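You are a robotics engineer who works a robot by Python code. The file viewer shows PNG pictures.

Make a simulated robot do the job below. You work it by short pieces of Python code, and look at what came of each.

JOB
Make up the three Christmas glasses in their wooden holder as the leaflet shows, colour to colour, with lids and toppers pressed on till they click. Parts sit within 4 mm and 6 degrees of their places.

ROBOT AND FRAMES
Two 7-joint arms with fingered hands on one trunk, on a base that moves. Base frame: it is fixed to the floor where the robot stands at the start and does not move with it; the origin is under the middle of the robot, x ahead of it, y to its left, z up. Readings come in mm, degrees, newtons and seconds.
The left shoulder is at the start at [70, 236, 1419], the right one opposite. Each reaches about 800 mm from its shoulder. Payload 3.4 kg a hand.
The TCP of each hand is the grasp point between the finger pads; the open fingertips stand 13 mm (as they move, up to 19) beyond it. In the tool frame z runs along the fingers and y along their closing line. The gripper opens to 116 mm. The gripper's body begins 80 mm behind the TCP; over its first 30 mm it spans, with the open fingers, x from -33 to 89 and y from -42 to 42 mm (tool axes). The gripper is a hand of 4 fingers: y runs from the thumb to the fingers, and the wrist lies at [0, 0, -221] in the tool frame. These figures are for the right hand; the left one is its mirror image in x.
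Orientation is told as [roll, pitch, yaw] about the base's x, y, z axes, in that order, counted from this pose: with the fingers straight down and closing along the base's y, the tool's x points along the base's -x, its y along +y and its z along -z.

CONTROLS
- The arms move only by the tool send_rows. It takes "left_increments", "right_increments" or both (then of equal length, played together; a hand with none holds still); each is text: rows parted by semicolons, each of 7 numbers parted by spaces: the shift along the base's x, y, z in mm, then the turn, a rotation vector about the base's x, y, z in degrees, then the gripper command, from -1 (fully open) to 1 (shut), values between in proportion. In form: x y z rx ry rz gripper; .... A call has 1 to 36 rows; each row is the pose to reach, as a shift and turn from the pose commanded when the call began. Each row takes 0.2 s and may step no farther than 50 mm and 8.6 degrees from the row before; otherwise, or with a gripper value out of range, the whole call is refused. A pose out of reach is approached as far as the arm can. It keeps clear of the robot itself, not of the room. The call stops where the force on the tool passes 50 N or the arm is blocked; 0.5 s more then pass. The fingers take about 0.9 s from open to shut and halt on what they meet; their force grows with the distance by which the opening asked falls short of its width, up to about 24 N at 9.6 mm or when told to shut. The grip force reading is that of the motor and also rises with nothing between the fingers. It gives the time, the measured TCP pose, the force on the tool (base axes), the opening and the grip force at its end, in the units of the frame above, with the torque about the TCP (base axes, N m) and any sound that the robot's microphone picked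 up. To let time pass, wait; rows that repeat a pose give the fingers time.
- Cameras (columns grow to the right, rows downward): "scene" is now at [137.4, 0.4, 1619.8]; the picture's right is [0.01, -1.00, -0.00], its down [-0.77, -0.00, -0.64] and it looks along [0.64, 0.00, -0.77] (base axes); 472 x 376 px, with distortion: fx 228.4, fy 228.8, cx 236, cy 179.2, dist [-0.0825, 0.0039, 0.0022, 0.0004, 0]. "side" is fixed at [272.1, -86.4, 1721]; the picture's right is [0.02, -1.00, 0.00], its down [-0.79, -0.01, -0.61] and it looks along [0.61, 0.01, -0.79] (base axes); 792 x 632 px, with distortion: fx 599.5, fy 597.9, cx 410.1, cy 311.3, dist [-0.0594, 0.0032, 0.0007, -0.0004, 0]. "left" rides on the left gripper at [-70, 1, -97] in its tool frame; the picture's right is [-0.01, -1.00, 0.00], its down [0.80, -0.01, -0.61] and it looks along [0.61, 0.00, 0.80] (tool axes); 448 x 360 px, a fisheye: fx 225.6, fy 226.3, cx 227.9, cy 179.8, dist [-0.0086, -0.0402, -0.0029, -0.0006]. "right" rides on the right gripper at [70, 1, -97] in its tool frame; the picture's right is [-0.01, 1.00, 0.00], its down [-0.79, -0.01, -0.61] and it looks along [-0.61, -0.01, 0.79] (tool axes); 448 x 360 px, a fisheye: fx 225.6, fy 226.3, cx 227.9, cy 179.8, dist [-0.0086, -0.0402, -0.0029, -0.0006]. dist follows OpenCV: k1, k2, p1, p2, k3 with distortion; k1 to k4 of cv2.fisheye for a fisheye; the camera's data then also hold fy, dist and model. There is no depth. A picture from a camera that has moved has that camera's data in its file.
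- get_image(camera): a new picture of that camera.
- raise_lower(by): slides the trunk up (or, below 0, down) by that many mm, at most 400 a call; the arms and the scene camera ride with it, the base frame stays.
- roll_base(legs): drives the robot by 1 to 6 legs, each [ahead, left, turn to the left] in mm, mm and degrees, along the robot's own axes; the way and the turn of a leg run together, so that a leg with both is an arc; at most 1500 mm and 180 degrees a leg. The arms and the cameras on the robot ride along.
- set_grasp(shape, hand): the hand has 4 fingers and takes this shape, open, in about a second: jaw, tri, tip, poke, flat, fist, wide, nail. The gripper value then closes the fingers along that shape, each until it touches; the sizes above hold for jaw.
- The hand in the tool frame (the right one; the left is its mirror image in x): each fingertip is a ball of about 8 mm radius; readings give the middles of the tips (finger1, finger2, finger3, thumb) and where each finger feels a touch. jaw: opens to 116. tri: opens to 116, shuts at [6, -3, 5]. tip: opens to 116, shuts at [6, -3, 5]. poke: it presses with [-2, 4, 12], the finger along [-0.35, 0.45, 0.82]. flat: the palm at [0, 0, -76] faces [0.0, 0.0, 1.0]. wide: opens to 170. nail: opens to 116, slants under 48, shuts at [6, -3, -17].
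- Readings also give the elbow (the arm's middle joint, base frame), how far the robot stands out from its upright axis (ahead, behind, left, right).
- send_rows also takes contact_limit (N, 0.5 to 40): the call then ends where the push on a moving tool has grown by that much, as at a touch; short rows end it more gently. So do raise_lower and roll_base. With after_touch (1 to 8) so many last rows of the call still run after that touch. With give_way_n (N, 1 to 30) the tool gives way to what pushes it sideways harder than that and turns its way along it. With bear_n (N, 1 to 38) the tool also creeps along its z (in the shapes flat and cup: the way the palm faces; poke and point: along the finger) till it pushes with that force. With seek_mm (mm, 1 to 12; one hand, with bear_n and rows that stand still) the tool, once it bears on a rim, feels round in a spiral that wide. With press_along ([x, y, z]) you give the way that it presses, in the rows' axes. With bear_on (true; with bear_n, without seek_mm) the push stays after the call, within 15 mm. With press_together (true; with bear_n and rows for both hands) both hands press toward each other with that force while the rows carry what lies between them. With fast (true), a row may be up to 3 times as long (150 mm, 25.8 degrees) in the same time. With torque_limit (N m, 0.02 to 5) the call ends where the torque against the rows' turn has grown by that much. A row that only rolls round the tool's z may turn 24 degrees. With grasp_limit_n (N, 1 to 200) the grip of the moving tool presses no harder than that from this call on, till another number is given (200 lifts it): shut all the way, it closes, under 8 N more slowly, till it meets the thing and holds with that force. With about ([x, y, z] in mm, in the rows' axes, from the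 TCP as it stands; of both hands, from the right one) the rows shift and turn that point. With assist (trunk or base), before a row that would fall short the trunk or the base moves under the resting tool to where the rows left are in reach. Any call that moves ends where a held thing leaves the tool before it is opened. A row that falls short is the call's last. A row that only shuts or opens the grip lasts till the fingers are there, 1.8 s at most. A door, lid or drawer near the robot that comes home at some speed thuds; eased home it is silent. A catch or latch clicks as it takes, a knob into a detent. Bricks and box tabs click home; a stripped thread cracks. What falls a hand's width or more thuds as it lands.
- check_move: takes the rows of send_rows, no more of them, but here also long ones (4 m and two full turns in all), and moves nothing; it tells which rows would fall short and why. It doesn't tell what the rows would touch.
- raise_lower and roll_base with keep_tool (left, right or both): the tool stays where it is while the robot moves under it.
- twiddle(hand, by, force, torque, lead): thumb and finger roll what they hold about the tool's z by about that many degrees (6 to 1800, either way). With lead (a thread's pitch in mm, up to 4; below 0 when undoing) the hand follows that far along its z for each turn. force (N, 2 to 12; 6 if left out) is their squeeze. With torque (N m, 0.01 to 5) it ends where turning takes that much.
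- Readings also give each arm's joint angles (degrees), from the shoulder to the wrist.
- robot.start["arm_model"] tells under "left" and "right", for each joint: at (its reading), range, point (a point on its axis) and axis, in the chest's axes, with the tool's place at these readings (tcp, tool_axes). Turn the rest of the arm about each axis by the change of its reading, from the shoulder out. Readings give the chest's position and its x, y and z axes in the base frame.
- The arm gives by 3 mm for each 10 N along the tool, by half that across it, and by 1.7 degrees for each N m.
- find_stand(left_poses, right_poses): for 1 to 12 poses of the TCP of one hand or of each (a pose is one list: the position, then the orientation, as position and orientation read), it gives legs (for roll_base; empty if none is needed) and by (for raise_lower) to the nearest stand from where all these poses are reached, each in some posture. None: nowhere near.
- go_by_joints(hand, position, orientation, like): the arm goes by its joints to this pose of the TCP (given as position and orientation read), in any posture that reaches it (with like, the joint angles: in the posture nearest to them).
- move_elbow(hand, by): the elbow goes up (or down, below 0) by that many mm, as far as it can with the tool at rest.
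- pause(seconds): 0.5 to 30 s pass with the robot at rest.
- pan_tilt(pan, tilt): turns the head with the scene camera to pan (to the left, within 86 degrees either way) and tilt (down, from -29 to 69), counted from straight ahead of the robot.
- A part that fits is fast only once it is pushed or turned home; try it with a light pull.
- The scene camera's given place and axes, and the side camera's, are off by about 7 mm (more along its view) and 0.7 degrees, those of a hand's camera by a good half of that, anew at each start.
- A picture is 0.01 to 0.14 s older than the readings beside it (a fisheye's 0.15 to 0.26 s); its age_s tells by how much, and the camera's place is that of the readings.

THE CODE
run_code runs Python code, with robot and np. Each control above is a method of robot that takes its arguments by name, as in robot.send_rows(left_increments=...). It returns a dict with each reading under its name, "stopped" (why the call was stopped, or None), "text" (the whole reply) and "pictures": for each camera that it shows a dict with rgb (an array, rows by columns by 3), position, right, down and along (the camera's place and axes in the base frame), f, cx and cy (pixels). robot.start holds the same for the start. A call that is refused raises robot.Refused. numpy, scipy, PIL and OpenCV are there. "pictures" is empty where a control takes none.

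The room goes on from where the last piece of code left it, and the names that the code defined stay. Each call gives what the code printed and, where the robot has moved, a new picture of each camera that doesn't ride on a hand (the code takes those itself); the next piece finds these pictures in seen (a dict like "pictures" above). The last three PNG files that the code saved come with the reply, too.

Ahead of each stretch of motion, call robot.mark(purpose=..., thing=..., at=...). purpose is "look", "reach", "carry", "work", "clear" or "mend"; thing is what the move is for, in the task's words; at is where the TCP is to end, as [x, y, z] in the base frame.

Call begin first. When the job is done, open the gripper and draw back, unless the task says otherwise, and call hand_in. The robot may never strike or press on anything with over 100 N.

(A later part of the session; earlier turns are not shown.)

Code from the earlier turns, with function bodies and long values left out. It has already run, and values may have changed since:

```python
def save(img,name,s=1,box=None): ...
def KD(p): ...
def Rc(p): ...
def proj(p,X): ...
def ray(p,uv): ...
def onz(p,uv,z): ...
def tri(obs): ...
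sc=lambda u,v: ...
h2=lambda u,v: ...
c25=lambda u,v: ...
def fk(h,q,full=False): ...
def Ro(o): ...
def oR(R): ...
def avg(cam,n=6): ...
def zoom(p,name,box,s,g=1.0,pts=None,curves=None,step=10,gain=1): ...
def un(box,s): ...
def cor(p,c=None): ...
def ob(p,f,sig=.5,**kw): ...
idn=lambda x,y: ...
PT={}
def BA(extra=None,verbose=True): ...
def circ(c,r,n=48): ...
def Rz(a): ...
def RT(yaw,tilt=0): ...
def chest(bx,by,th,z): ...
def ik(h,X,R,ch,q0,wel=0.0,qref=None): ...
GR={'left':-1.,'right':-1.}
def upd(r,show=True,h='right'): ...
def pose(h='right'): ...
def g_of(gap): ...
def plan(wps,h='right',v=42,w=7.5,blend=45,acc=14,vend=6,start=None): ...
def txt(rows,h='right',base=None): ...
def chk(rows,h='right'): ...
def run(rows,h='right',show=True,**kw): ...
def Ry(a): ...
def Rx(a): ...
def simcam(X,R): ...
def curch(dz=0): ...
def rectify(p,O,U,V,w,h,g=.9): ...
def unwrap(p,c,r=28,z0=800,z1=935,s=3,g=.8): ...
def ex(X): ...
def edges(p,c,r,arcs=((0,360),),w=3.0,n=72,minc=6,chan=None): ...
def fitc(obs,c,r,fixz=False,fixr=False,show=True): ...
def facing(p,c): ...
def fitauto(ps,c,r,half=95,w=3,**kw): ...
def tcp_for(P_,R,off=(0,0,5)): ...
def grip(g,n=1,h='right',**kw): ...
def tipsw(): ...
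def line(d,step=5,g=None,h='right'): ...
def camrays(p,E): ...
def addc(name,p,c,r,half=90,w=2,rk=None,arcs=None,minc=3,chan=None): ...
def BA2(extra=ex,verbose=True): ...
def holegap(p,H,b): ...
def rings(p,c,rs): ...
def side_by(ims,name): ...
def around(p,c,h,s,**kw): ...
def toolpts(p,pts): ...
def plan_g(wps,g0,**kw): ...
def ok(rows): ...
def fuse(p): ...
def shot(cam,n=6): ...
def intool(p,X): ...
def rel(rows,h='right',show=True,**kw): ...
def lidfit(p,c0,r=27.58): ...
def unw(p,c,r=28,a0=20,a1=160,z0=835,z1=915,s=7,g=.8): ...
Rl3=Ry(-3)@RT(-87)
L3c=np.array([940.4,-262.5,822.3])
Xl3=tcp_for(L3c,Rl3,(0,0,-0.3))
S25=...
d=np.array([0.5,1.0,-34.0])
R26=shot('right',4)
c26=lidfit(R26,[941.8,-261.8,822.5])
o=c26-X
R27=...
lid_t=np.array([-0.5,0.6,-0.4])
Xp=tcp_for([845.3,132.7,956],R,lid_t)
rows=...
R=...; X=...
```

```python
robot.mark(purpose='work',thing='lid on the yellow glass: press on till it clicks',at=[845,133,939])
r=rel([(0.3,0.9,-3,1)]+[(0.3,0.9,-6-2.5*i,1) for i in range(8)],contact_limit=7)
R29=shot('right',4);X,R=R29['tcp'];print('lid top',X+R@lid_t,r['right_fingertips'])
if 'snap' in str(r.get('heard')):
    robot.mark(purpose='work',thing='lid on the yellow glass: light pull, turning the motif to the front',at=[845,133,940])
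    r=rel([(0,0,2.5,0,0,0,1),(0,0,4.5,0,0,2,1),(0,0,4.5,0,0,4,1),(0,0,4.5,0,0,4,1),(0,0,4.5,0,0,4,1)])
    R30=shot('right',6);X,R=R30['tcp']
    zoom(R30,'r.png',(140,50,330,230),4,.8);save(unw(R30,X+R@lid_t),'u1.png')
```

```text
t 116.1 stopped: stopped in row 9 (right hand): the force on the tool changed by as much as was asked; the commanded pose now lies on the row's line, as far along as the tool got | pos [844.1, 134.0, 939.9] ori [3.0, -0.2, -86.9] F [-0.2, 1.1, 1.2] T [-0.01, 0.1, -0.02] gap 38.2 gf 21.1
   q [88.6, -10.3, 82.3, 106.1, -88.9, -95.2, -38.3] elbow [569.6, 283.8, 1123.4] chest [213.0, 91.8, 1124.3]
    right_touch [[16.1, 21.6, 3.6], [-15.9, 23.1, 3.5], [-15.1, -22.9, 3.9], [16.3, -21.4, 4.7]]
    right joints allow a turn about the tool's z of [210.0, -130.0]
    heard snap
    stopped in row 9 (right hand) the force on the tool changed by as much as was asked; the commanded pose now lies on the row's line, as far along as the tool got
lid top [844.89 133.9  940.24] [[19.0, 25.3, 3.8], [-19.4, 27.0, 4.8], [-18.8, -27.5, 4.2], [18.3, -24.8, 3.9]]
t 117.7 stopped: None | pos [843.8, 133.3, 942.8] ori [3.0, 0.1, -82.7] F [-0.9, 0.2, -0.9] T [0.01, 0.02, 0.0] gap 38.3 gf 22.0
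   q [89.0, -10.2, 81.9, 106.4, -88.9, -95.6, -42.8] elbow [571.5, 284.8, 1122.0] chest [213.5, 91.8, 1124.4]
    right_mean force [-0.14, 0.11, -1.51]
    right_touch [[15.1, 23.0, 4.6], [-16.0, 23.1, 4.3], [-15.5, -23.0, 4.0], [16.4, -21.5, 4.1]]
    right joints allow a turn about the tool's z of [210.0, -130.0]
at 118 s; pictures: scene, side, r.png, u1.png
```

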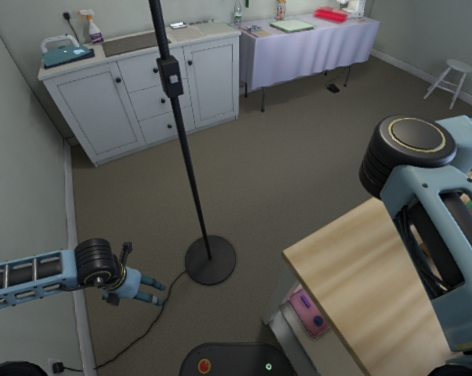

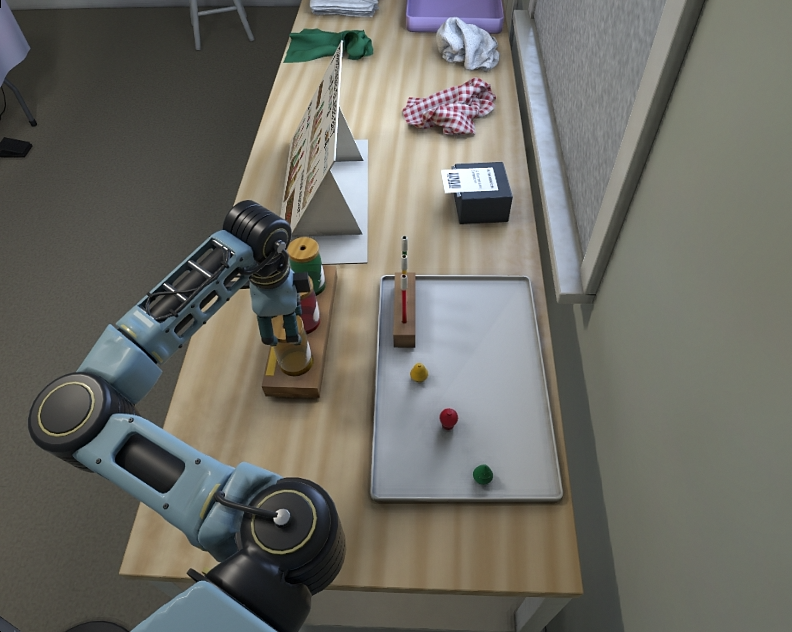

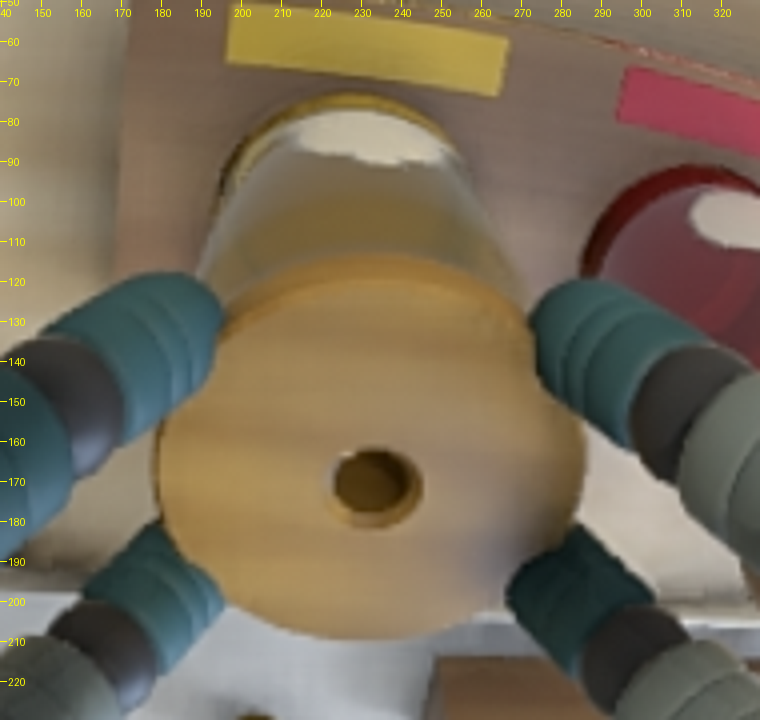

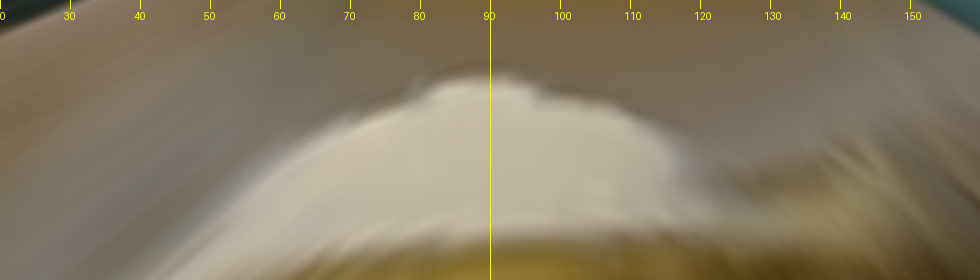

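```python
r=rel([(0,0,-2,1),(0,0,-3.2,1)])
robot.mark(purpose='clear',thing='lid on the yellow glass',at=[844,133,1055])
r=grip(g_of(60))
r=upd(robot.raise_lower(by=118))
robot.mark(purpose='reach',thing='green straw',at=[1021,-52,960])
r=upd(robot.set_grasp(shape='tri',hand='right'));GR['right']=-1.
print(r['right_fingertips'])
R31=shot('right',6);S31=shot('side',6)
zoom(R31,'r.png',(0,0,448,360),3,.8,step=20)
```

```text
t 118.7 stopped: None | pos [843.7, 133.2, 941.3] ori [3.2, 0.0, -82.7] F [0.7, 0.3, -0.7] T [-0.02, 0.01, -0.01] gap 38.3 gf 22.1
   q [88.7, -10.2, 82.2, 106.7, -88.5, -95.4, -43.0] elbow [572.2, 284.0, 1120.7] chest [213.5, 91.7, 1124.4]
    right_touch [[15.9, 21.8, 3.6], [-16.5, 22.7, 3.3], [-15.5, -22.8, 4.0], [15.4, -20.6, 3.5]]
    right joints allow a turn about the tool's z of [210.0, -130.0]
t 119.8 stopped: None | pos [843.6, 133.2, 940.6] ori [3.2, 0.0, -82.7] F [0.9, 0.3, 0.3] T [-0.02, 0.01, 0.03] gap 60.3 gf 0.0
   q [88.7, -10.2, 82.2, 106.7, -88.6, -95.4, -43.0] elbow [572.2, 284.0, 1120.7] chest [213.3, 91.7, 1124.4]
    right_mean force [-0.37, 0.09, -0.8]
    right joints allow a turn about the tool's z of [210.0, -130.0]
t 122.0 stopped: None | pos [844.4, 133.3, 1058.2] ori [3.2, 0.0, -82.7] F [1.0, -0.4, -0.1] T [-0.01, 0.0, 0.04] gap 60.3 gf 0.0
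   q [88.5, -10.2, 82.3, 106.5, -88.3, -95.4, -42.9] elbow [566.9, 283.1, 1241.0] chest [214.1, 93.6, 1242.9]
t 123.0 stopped: None | pos [844.3, 133.2, 1058.7] ori [3.2, 0.0, -82.7] F [0.0, -0.2, -0.1] T [0.0, 0.0, -0.01] gap 115.2 gf 0.0
   q [88.5, -10.2, 82.2, 106.6, -88.3, -95.4, -42.9] elbow [568.3, 283.5, 1239.5] chest [214.0, 93.5, 1242.9]
[[18.7, 64.7, 5.0], [-18.7, 65.4, 5.8], [-19.1, -64.9, 5.0], [18.2, -65.6, 5.3]]
at 123 s; pictures: scene, side, r.png
```

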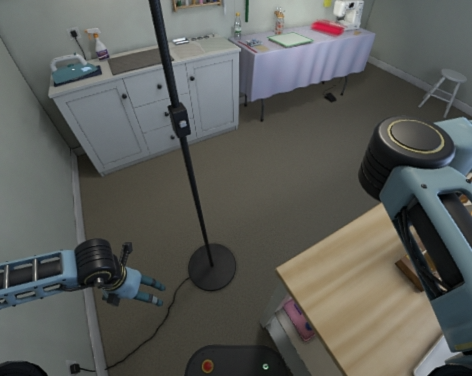

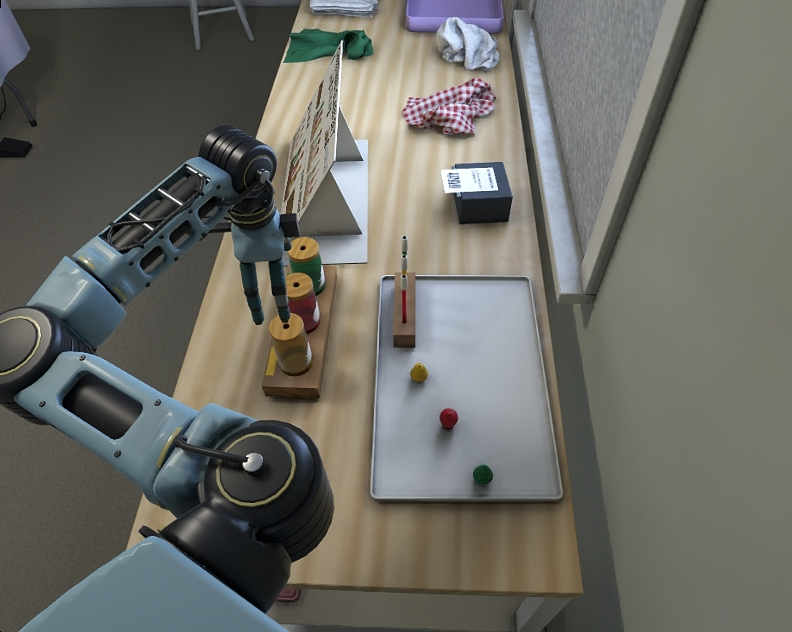

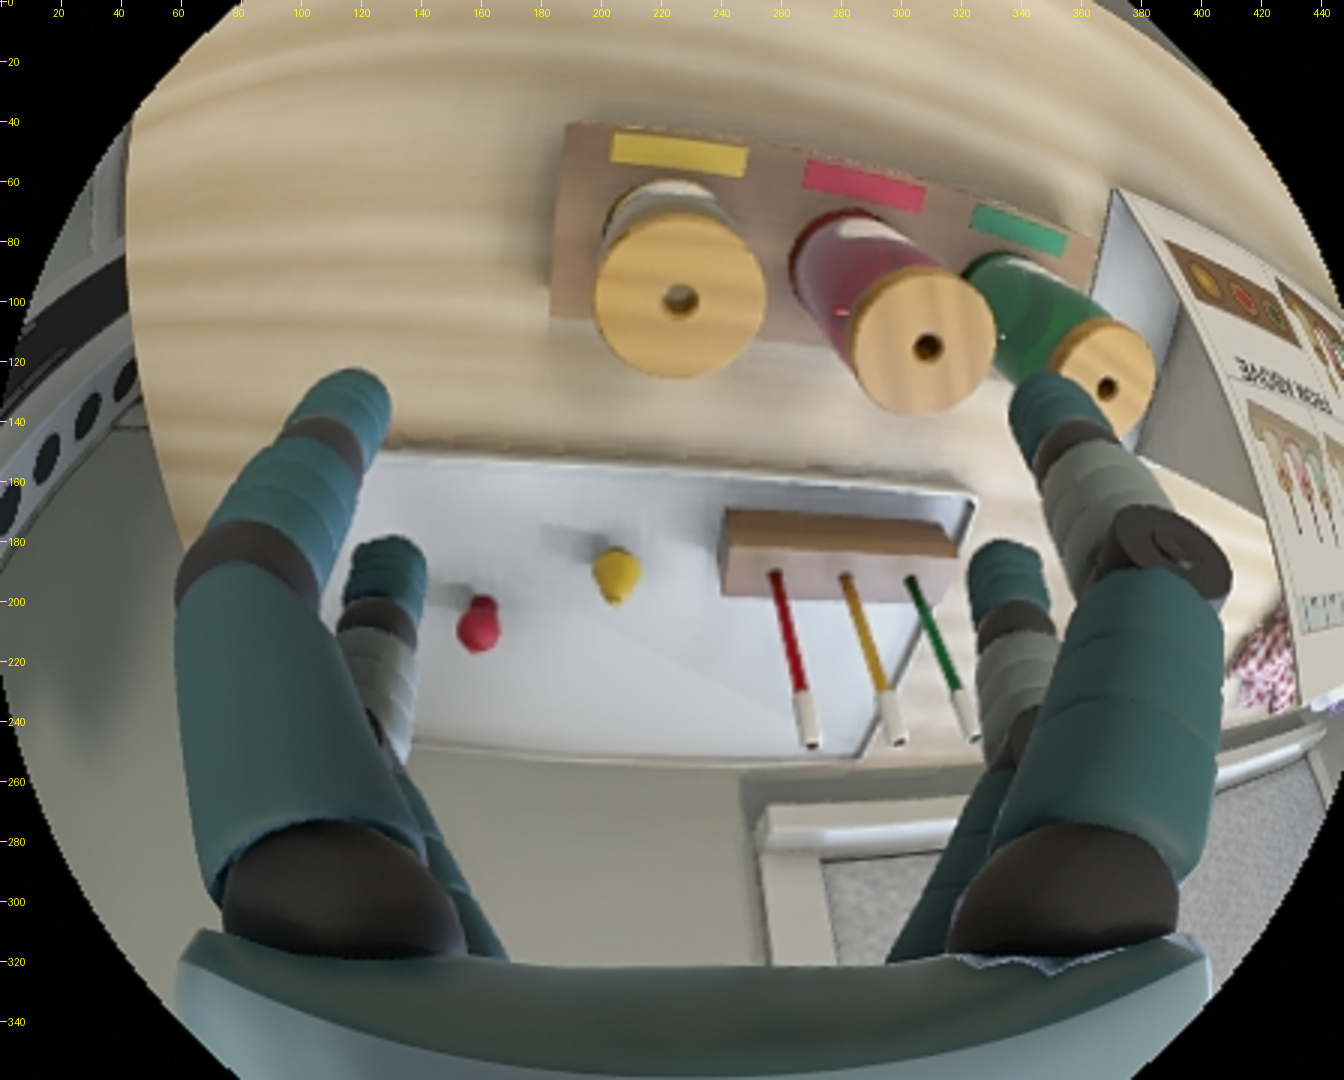

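```python
LH={}
for k,c in dict(y=[845,133.3,939.8],r=[932.3,131.5,939.8],g=[1019.8,131,939.8]).items():
    ps=[R31,S25] if k!='y' else [R31]
    LH[k],_=fitauto(ps,c,27.58,half=70 if k=='g' else 100,fixr=True,fixz=True);fitauto([R31],c,5.6,half=180,w=2,fixz=True)
Rs_=RT(-8,4.5);SG=np.array([1021.3,-52.2,970.]);Xs=tcp_for(SG+[0,0,35],Rs_,(6,-3,5))
rows=plan([(Xs+[-25,25,25],Rs_,g_of(34)),(Xs,None,g_of(28))],blend=40)
if ok(rows):
    r=run(rows);print(r['right_fingertips'])
    R32=shot('right',6);S32=shot('side',6)
    zoom(R32,'r.png',(0,0,448,360),3,.8,step=20,pts=proj(cor(R32),np.vstack([[PT['sg'],PT['sy'],PT['sr']],tipsw()])))
```

```text
c [846.8 134.1 939.8] r 27.58 n 40 med 0.34
c [846.9 134.4 939.8] r 5.42 n 72 med 0.11
c [934.5 130.3 939.8] r 27.58 n 80 med 0.20
c [935.  130.3 939.8] r 5.46 n 72 med 0.22
c [1021.9  130.7  939.8] r 27.58 n 55 med 0.16
c [1022.1  130.3  939.8] r 5.36 n 72 med 0.21
14 every row is in reach
t 126.9 stopped: None | pos [1026.4, -49.9, 1012.0] ori [-0.1, -4.6, -8.1] F [-0.7, 0.2, 0.1] T [0.01, -0.02, 0.04] gap 27.9 gf 0.1
   q [84.3, 47.5, 87.1, 40.7, -80.6, -87.2, -109.4] elbow [725.2, 66.3, 1229.3] chest [214.5, 90.9, 1242.8]
    right joints allow a turn about the tool's z of [280.0, -60.0]
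[[19.1, 21.8, 4.8], [-18.6, 21.5, 5.4], [-19.5, -22.4, 5.4], [20.0, -22.0, 4.6]]
at 127 s; pictures: scene, side, r.png
```

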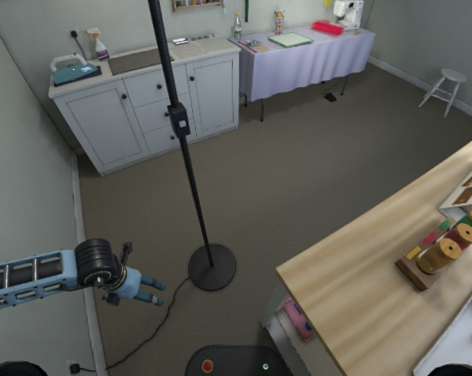

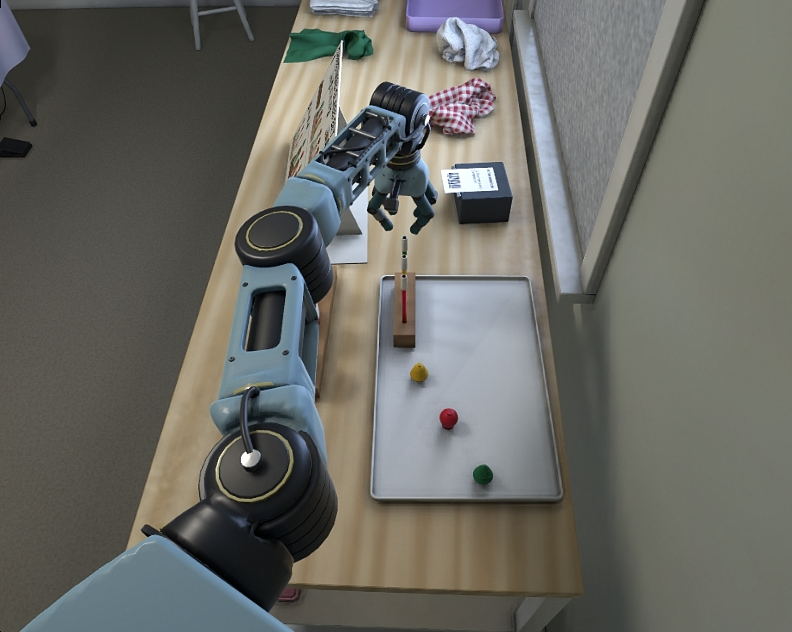

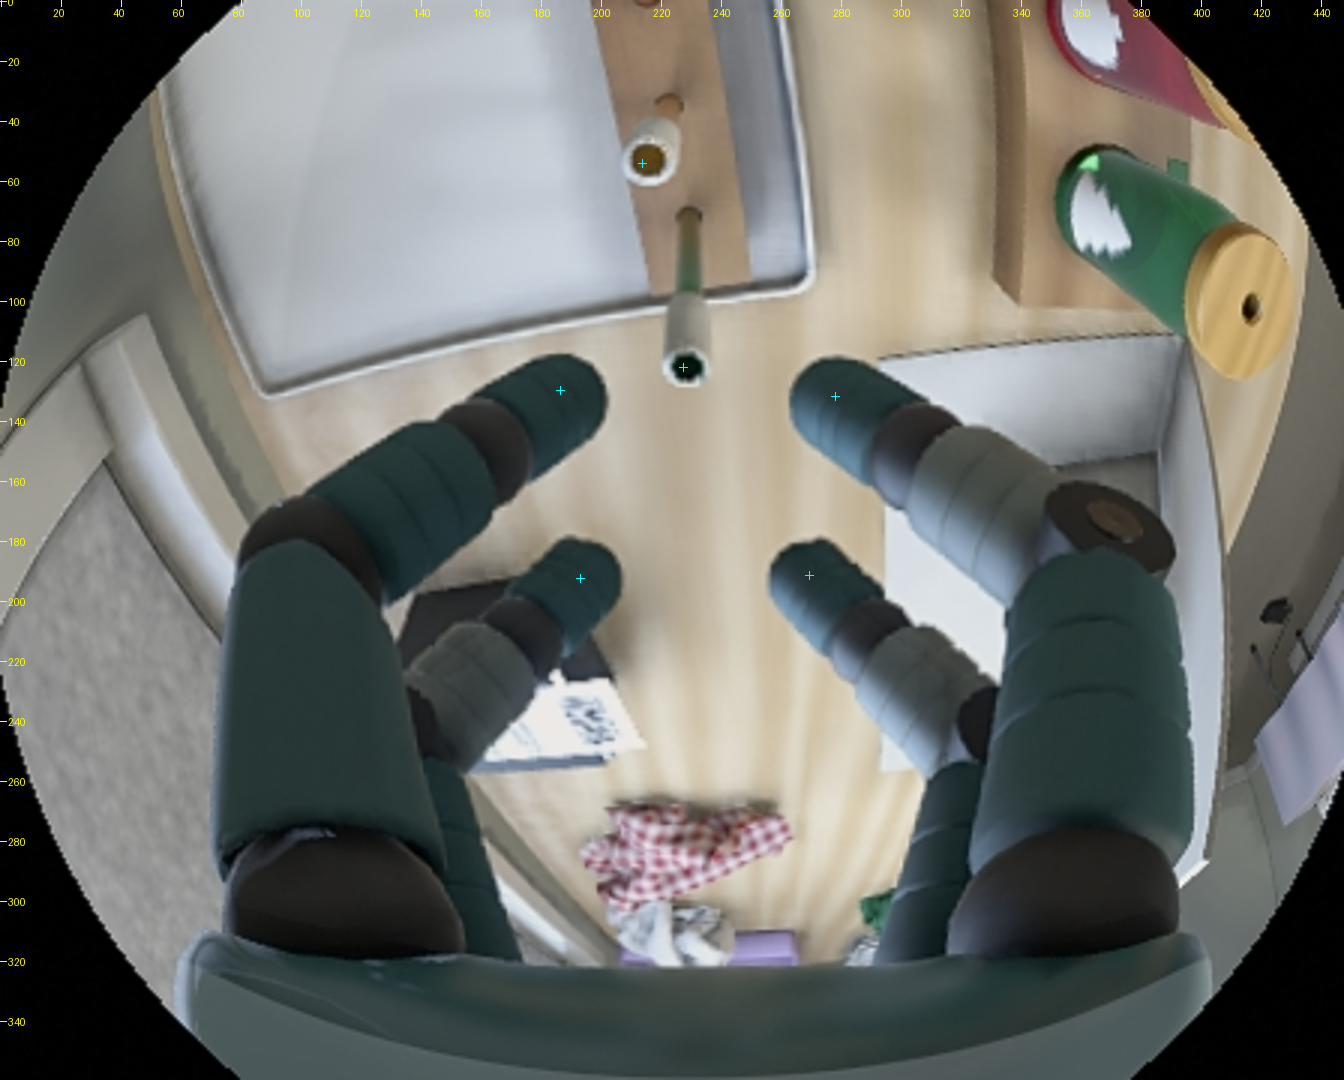

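```python
def blob(p,uv,h=5,dark=True):
    u,v=int(round(uv[0])),int(round(uv[1]));a=np.asarray(p['rgb'],float)[v-h:v+h+1,u-h:u+h+1].mean(2)
    t=(a.min()+np.percentile(a,90))/2;w=np.clip(t-a,0,None) if dark else np.clip(a-t,0,None)
    yy,xx=np.mgrid[-h:h+1,-h:h+1];w=np.minimum(w,w.max()*.6)*(np.hypot(xx,yy)<=h)
    return np.array([u+(w*xx).sum()/w.sum(),v+(w*yy).sum()/w.sum()])
sg=onz(cor(R32),blob(R32,(228.7,122),6),970);sy=onz(cor(R32),blob(R32,(215.7,53),7),970);print(sg,sy,R32['tcp'][0])
PIN=np.array([19.3,0,4.6]);Rs_=RT(-2,10);Xs=tcp_for([sg[0],sg[1],958],Rs_,PIN)
def planf(wps,p,**kw):
    """plan from the fused pose of picture p; rows are sent relative to that pose"""
    return plan(wps,start=p['tcp'],**kw)
def runf(rows,p,show=True,**kw):
    r=robot.send_rows(right_increments=txt(rows,base=p['tcp']),**kw);GR['right']=rows[-1][2];return upd(r,show)
rows=planf([(Xs+[0,0,30],Rs_,g_of(28)),(Xs,None,g_of(26))],R32,v=22,vend=4,blend=12)
if ok(rows):
    r=runf(rows,R32);R33=shot('right',6);S33=shot('side',4);X,R=R33['tcp'];print('pinch at',X+R@PIN,r['right_fingertips'])
    zoom(R33,'r.png',(160,20,310,190),6,.8,pts=proj(cor(R33),[sg,[sg[0],sg[1],958],[sg[0],sg[1],940],X+R@PIN]))
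```

```text
[1021.03  -51.44  970.  ] [975.65 -52.17 970.  ] [1026.91  -50.33 1011.26]
4 every row is in reach
t 128.1 stopped: None | pos [1038.3, -50.5, 962.7] ori [0.1, -9.9, -2.1] F [0.4, 0.9, 0.0] T [0.01, -0.02, -0.04] gap 26.8 gf 0.2
   q [79.6, 45.0, 95.2, 45.0, -78.4, -77.6, -118.8] elbow [724.8, 75.9, 1206.3] chest [214.8, 91.0, 1241.6]
    right joints allow a turn about the tool's z of [290.0, -50.0]
pinch at [1020.74  -50.36  956.39] [[18.7, 21.0, 5.4], [-18.6, 21.5, 5.4], [-18.8, -21.5, 3.7], [18.9, -21.3, 4.9]]
at 128 s; pictures: scene, side, r.png
```

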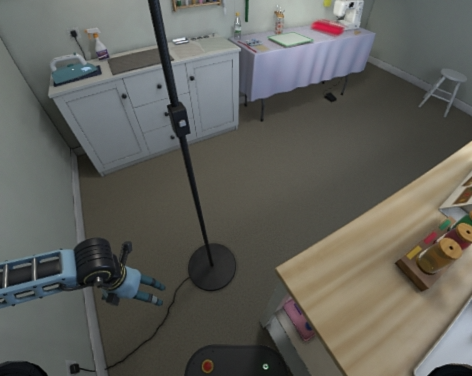

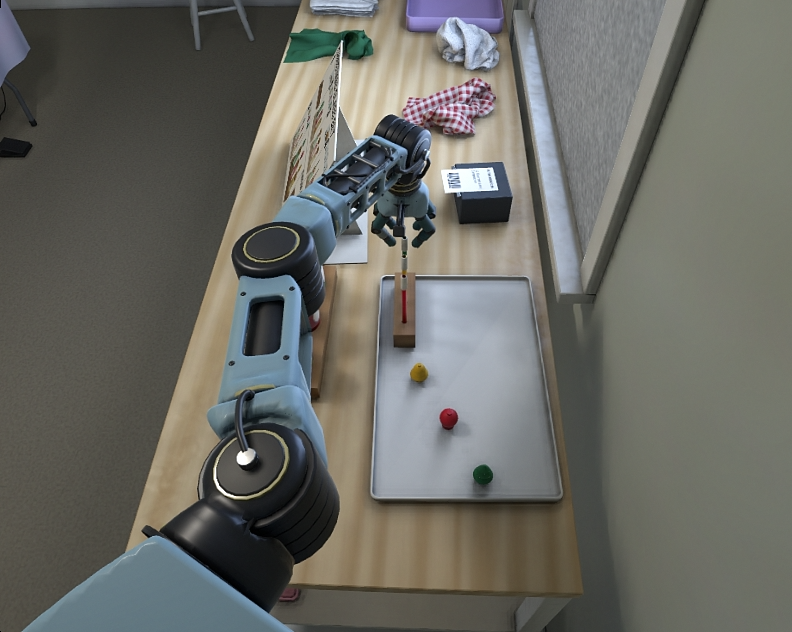

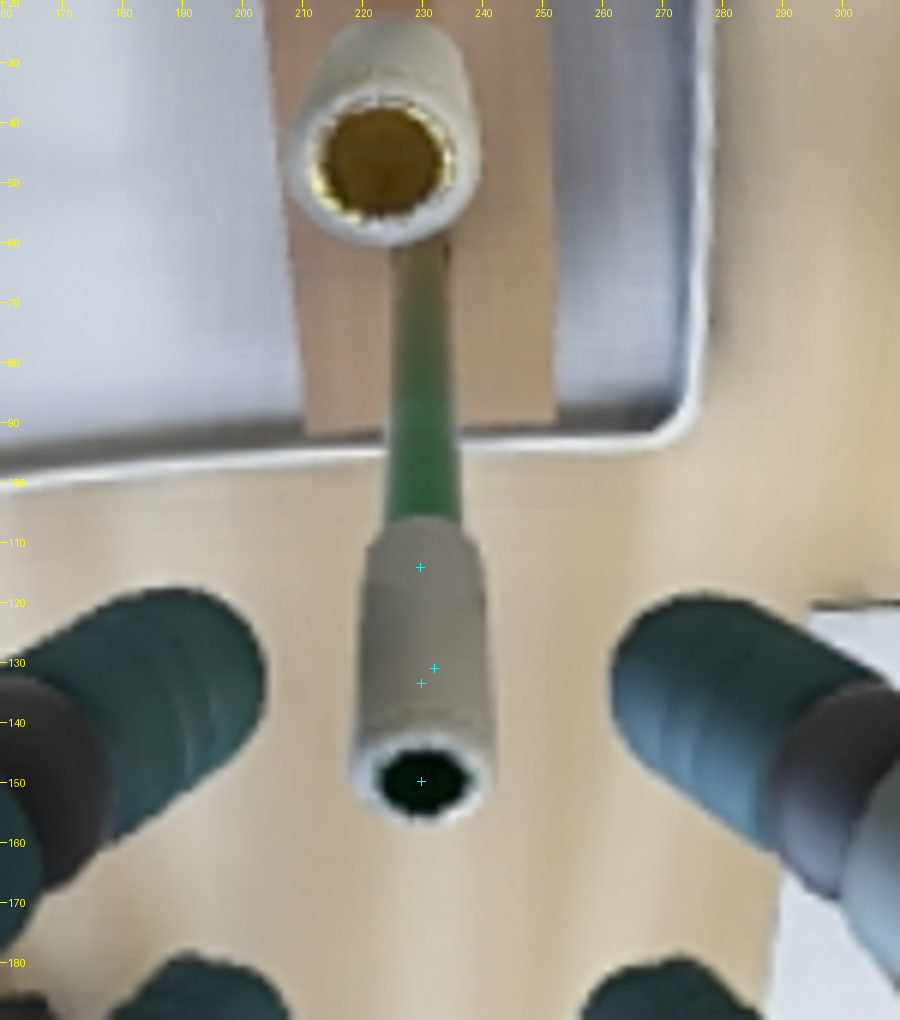

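```python
r=rel([(0.3,-1.0,0,g_of(20)),(0.3,-1.0,0,1)],grasp_limit_n=9);r=grip(1,grasp_limit_n=9) if r['right_finger_force']<4 else r
print(r['right_fingertips'])
R34=shot('right',6);X,R=R34['tcp']
zoom(R34,'r.png',(160,20,310,220),5,.8,pts=proj(cor(R34),[sg,[sg[0],sg[1],940],[sg[0],sg[1],844],X+R@PIN]))
```

```text
t 129.7 stopped: None | pos [1040.0, -51.7, 964.4] ori [0.1, -9.9, -2.1] F [0.4, -0.4, 0.4] T [0.02, -0.02, -0.03] gap 3.9 gf 9.0
   q [79.5, 45.3, 95.2, 44.6, -78.4, -77.6, -118.6] elbow [721.7, 74.8, 1207.9] chest [214.9, 90.9, 1241.6]
    right_touch [[19.9, 6.8, 4.5], None, None, [17.6, -3.7, 3.9]]
    right joints allow a turn about the tool's z of [290.0, -50.0]
[[18.6, 12.9, 5.1], [-20.0, 5.8, 4.5], [-19.4, -6.9, 3.7], [19.3, -10.4, 3.8]]
at 130 s; pictures: scene, side, r.png
```

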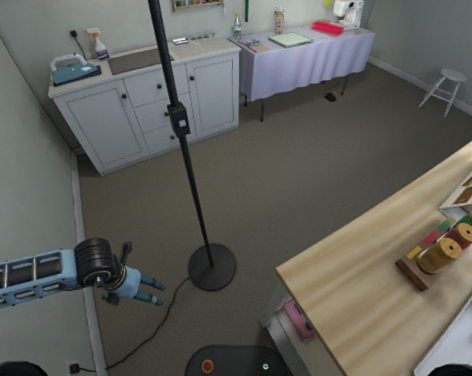

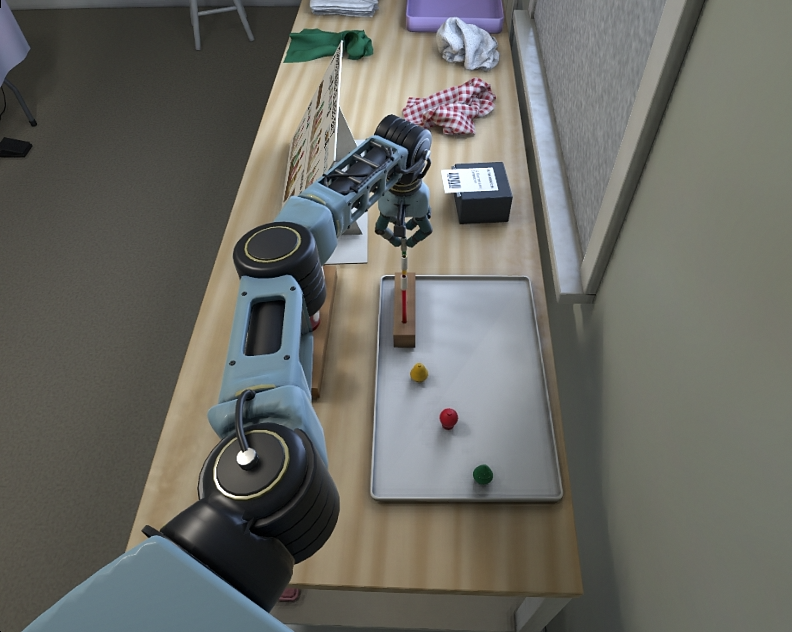

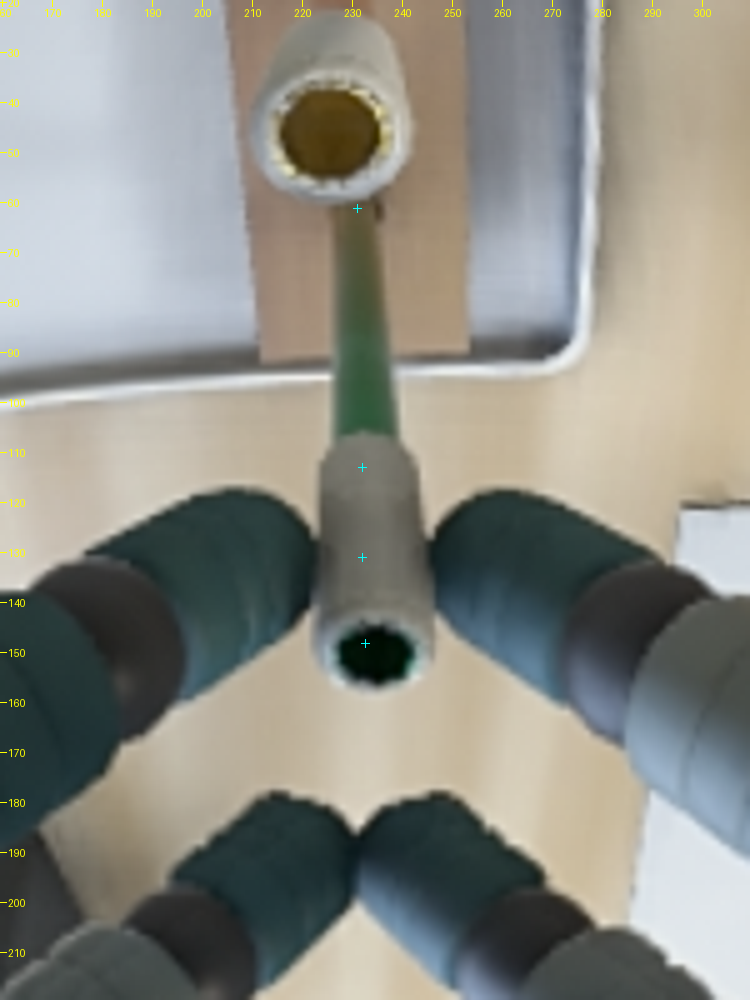

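```python
cg32,_=fitauto([R32],[1021,131,939.8],27.58,half=180,fixr=True,fixz=True)
X,R=R34['tcp'];P0=X+R@[19,1.2,4.5];print('pinch',P0)
tgt=np.array([1020.8,131,P0[2]+146]);d=tgt-P0
rows=planf([(X+[0,0,85],None,None),(X+d+[0,-55,8],None,None),(X+d,None,None)],R34,v=32,vend=4,blend=30)
for X_,R_,g in rows: print((X_-X+[P0[0],P0[1],806]).round(),end=' ')
if ok(rows):
    robot.mark(purpose='carry',thing='green straw',at=(X+d-[0,0,130]).round().tolist())
    r=runf(rows,R34);R35=shot('right',8);S35=shot('side',8);C35=shot('scene',8);X,R=R35['tcp'];P1=X+R@[19,1.2,4.5];print('pinch',P1,r['right_fingertips'])
    pts=[P1,P1-[0,0,152],[1020.8,131,939.8]]
    zoom(R35,'r.png',(180,10,290,170),7,.8,pts=proj(cor(R35),pts));zoom(S35,'s.png',(255,150,345,280),8,.8,pts=proj(cor(S35),pts))
```

```text
c [1021.6  133.7  939.8] r 27.58 n 69 med 0.31
pinch [1021.26  -50.43  957.22]
[1021.  -50.  819.] [1021.  -50.  845.] [1021.  -48.  877.] [1021.  -30.  902.] [1021.   -3.  917.] [1021.   25.  932.] [1021.   53.  947.] [1021.   83.  956.] [1021.  107.  956.] [1021.  123.  953.] [1021.  131.  952.] 11 every row is in reach
t 132.4 stopped: None | pos [1037.9, 130.0, 1111.0] ori [0.0, -10.0, -2.1] F [0.9, -0.3, 0.8] T [0.02, -0.01, -0.02] gap 3.1 gf 8.8
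   q [95.5, 29.2, 75.6, 40.9, -83.0, -91.3, -97.4] elbow [701.6, 152.7, 1273.1] chest [215.8, 91.9, 1245.5]
    right_touch [[19.4, 6.7, 4.9], None, None, [17.9, -4.3, 4.1]]
    right joints allow a turn about the tool's z of [270.0, -70.0]
pinch [1021.09  131.55 1103.28] [[19.2, 11.4, 5.3], [-19.7, 4.9, 4.2], [-18.8, -5.9, 2.9], [19.4, -9.2, 4.2]]
at 132 s; pictures: scene, side, r.png, s.png
```

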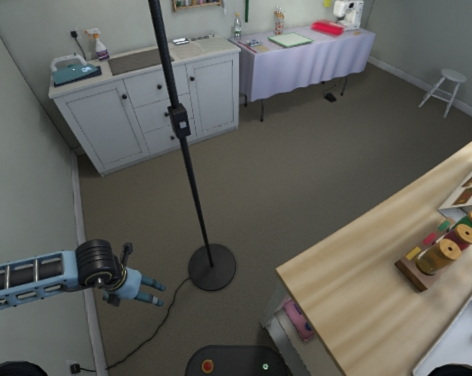

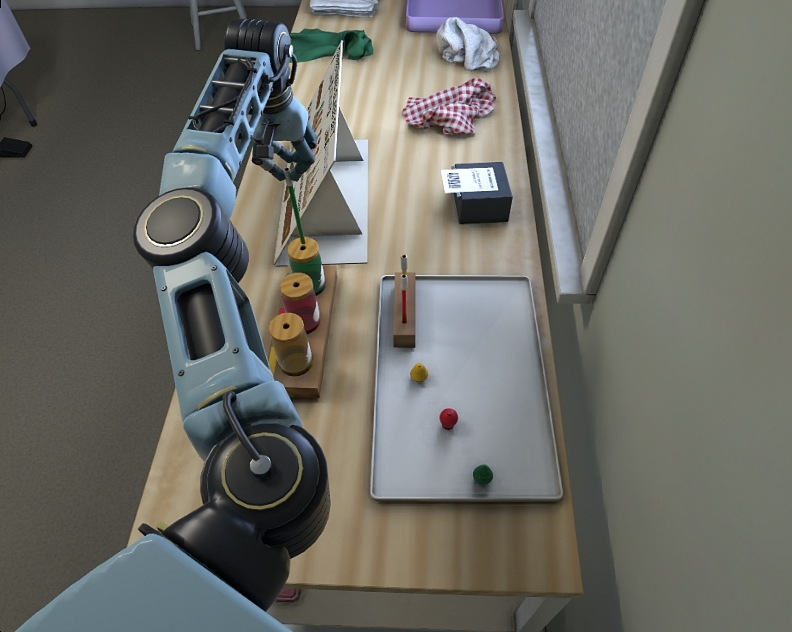

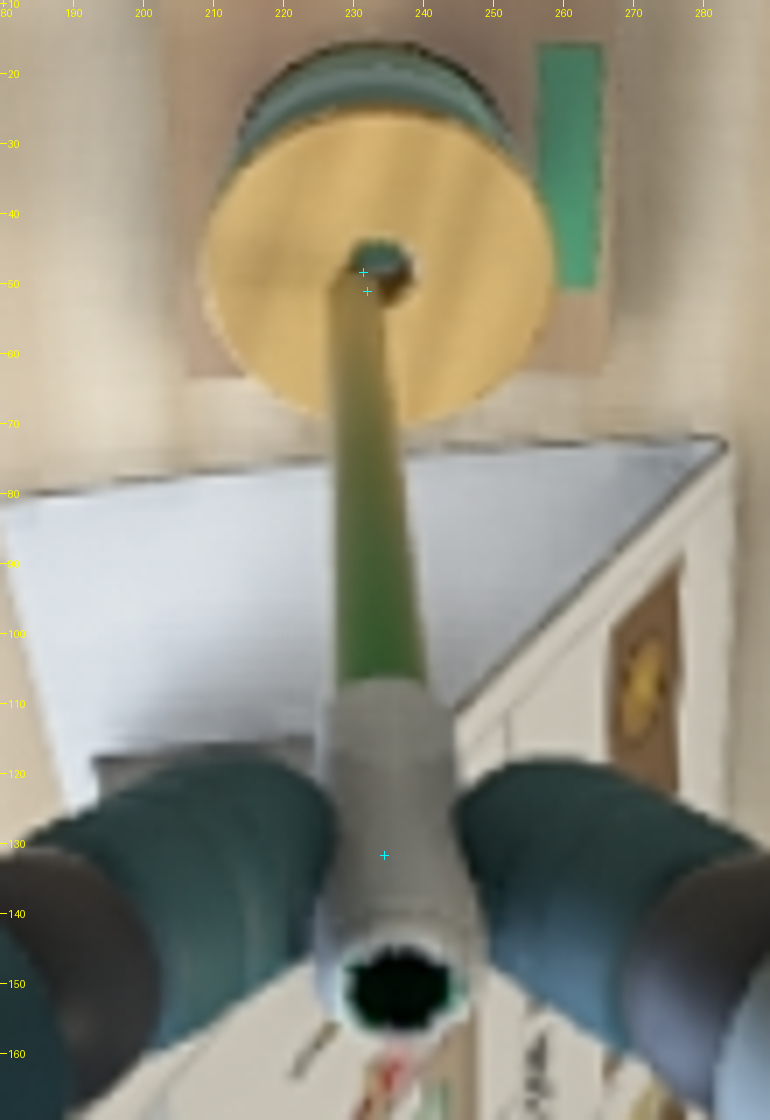

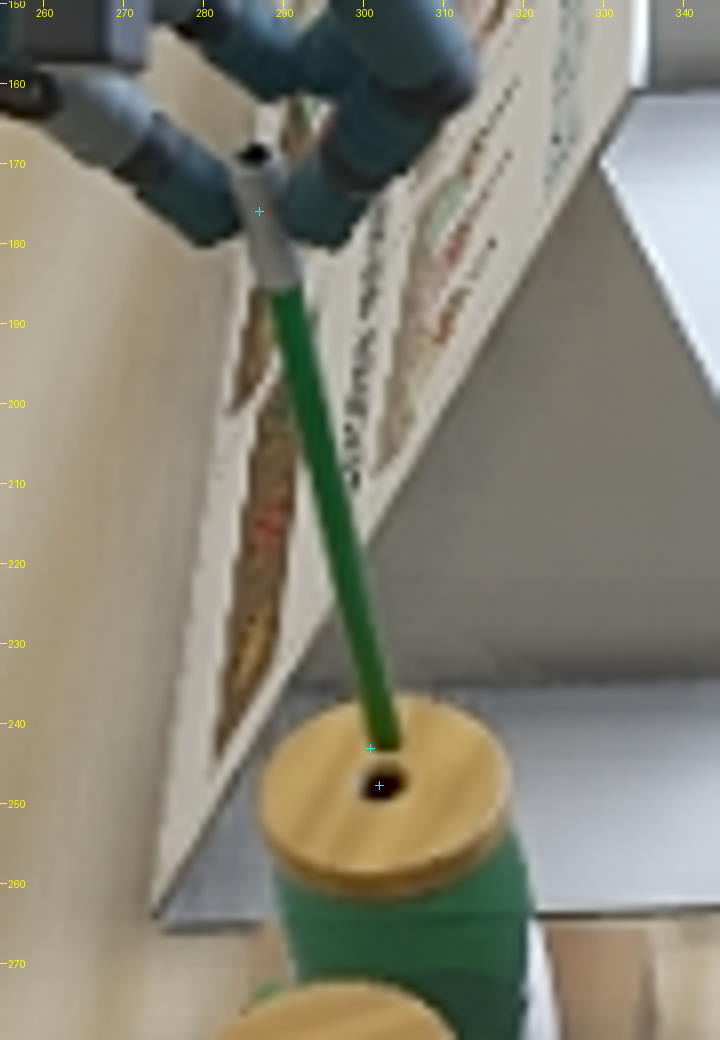

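```python
def aligned(Rp_,Sp,c0):
    a,_=fitauto([Rp_],c0,27.58,half=180,fixr=True,fixz=True);b,_=fitauto([Sp],c0,27.58,half=100,fixr=True,fixz=True)
    Sq=dict(cor(Sp));Sq['position']=Sq['position']+(a-b);return a,cor(Rp_),Sq
hole,Ra,Sa=aligned(R35,S35,[1021,132,939.8])
print('hole by centre',onz(Ra,(233.4,48.3),939.8),onz(Sa,(302.3,247.7),939.8))
tip,e=tri([(Ra,(230.4,51.7)),(Sa,(302.7,242.3))]);print('tip',tip,e)
top,e=tri([(Ra,(236.4,150.7)),(Sa,(286.3,168.7))]);print('top',top,e,np.linalg.norm(top-tip))
print('hole-tip',hole-tip,'tilt',np.degrees((top-tip)[:2]/160))
```

```text
c [1020.8  133.4  939.8] r 27.58 n 70 med 0.25
c [1021.5  130.1  939.8] r 27.58 n 39 med 0.12
hole by centre [1020.57  133.16  939.8 ] [1020.21  133.8   939.8 ]
tip [1020.8  130.5  953.4] [[0.6, -0.3], [0.4, -0.1]]
top [1018.2  132.5 1120.2] [[1.0, -1.1], [0.3, -0.3]] 166.83225107874082
hole-tip [  0.04   2.87 -13.6 ] tilt [-0.93  0.72]
at 132 s; pictures: none, as the robot has not moved
```

```python
r=rel([(0,0.2,-3,1.0,0,0,1)]+[(0,0.2,-7-5*i,1.0,0,0,1) for i in range(5)],contact_limit=2)
R36=shot('right',4);S36=shot('side',4)
side_by([zoom(R36,None,(190,10,280,170),5,.8),zoom(S36,None,(265,165,335,265),8,.8)],'a.png')
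```

```text
t 134.2 stopped: None | pos [1038.6, 131.1, 1084.5] ori [1.1, -9.8, -2.2] F [0.3, -0.1, -0.2] T [0.02, 0.0, -0.01] gap 3.1 gf 8.8
   q [92.1, 28.0, 78.0, 44.1, -80.6, -89.2, -99.0] elbow [699.3, 155.8, 1257.4] chest [215.9, 91.7, 1245.5]
    right_touch [[18.7, 7.1, 4.6], None, None, [18.1, -3.5, 4.0]]
    right joints allow a turn about the tool's z of [270.0, -70.0]
at 134 s; pictures: scene, side, a.png
```

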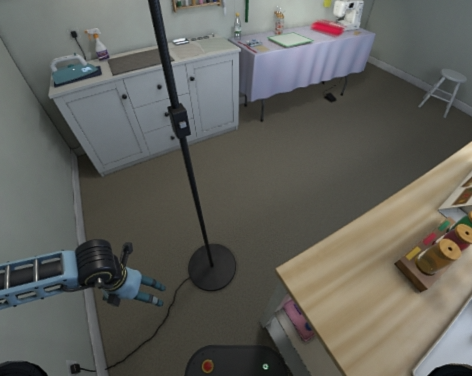

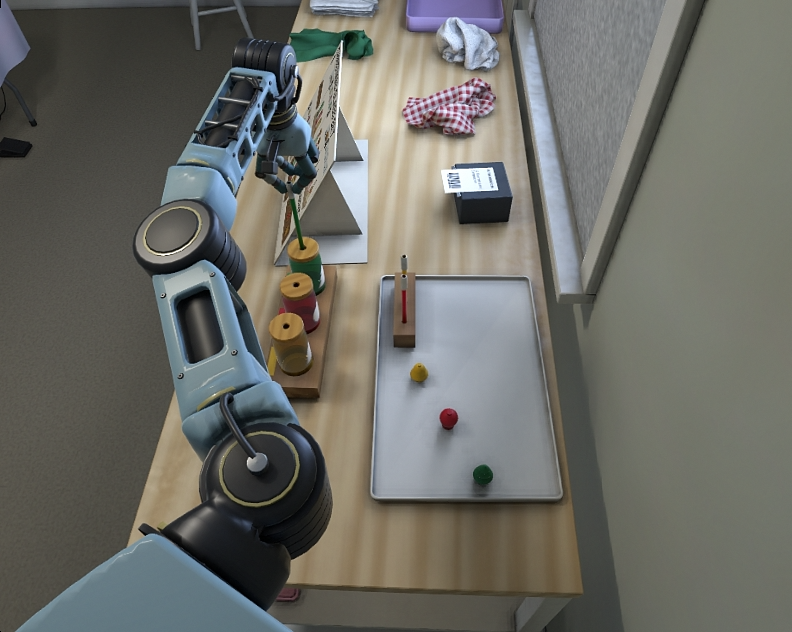

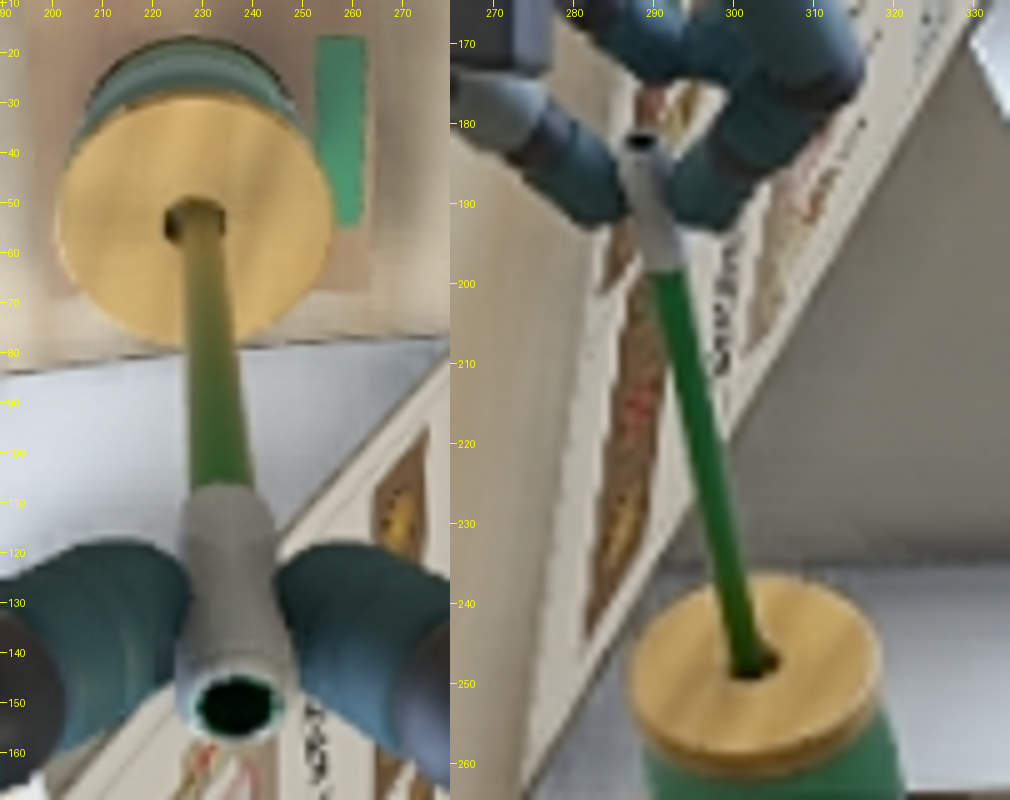

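```python
r=rel([(0,-0.6,-10,1),(0,-1.2,-28,1),(0,-1.2,-48,1),(0,-1.2,-64,1),(0,-1.2,-72,1)])
if not r['stopped']:
    r=rel([(0,0,-5*(i+1),1) for i in range(10)],contact_limit=1.8)
R37=shot('right',6);S37=shot('side',6);X,R=R37['tcp'];print('pinch',X+R@[19,1.2,4.5],r['right_fingertips'])
side_by([zoom(R37,None,(170,40,300,170),5,.8),zoom(S37,None,(270,205,340,300),7,.8)],'a.png')
```

```text
t 135.6 stopped: None | pos [1040.1, 128.9, 1012.9] ori [1.1, -9.8, -2.2] F [0.1, 0.6, 0.3] T [0.02, 0.02, -0.01] gap 3.1 gf 8.9
   q [83.3, 27.1, 83.1, 46.0, -75.9, -83.3, -99.9] elbow [697.0, 161.6, 1222.2] chest [215.9, 91.7, 1245.5]
    right_touch [[18.6, 6.6, 5.4], None, None, [17.8, -3.9, 4.2]]
    right joints allow a turn about the tool's z of [270.0, -70.0]
t 137.8 stopped: stopped in row 8 (right hand): the force on the tool changed by as much as was asked; the commanded pose now lies on the row's line, as far along as the tool got | pos [1038.9, 128.7, 981.6] ori [0.9, -9.8, -2.4] F [0.0, 0.5, 1.4] T [0.0, 0.04, 0.01] gap 3.1 gf 9.1
   q [81.8, 27.0, 87.5, 45.3, -77.7, -79.7, -99.9] elbow [695.0, 158.3, 1211.2] chest [214.7, 91.6, 1241.9]
    right_touch [[19.5, 6.6, 5.8], None, None, [18.3, -4.6, 4.2]]
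    right joints allow a turn about the tool's z of [270.0, -70.0]
    stopped in row 8 (right hand) the force on the tool changed by as much as was asked; the commanded pose now lies on the row's line, as far along as the tool got
pinch [1020.43  130.54  973.43] [[19.2, 11.4, 5.3], [-19.7, 4.9, 4.2], [-18.8, -5.9, 2.9], [19.4, -9.2, 4.2]]
at 138 s; pictures: scene, side, a.png
```

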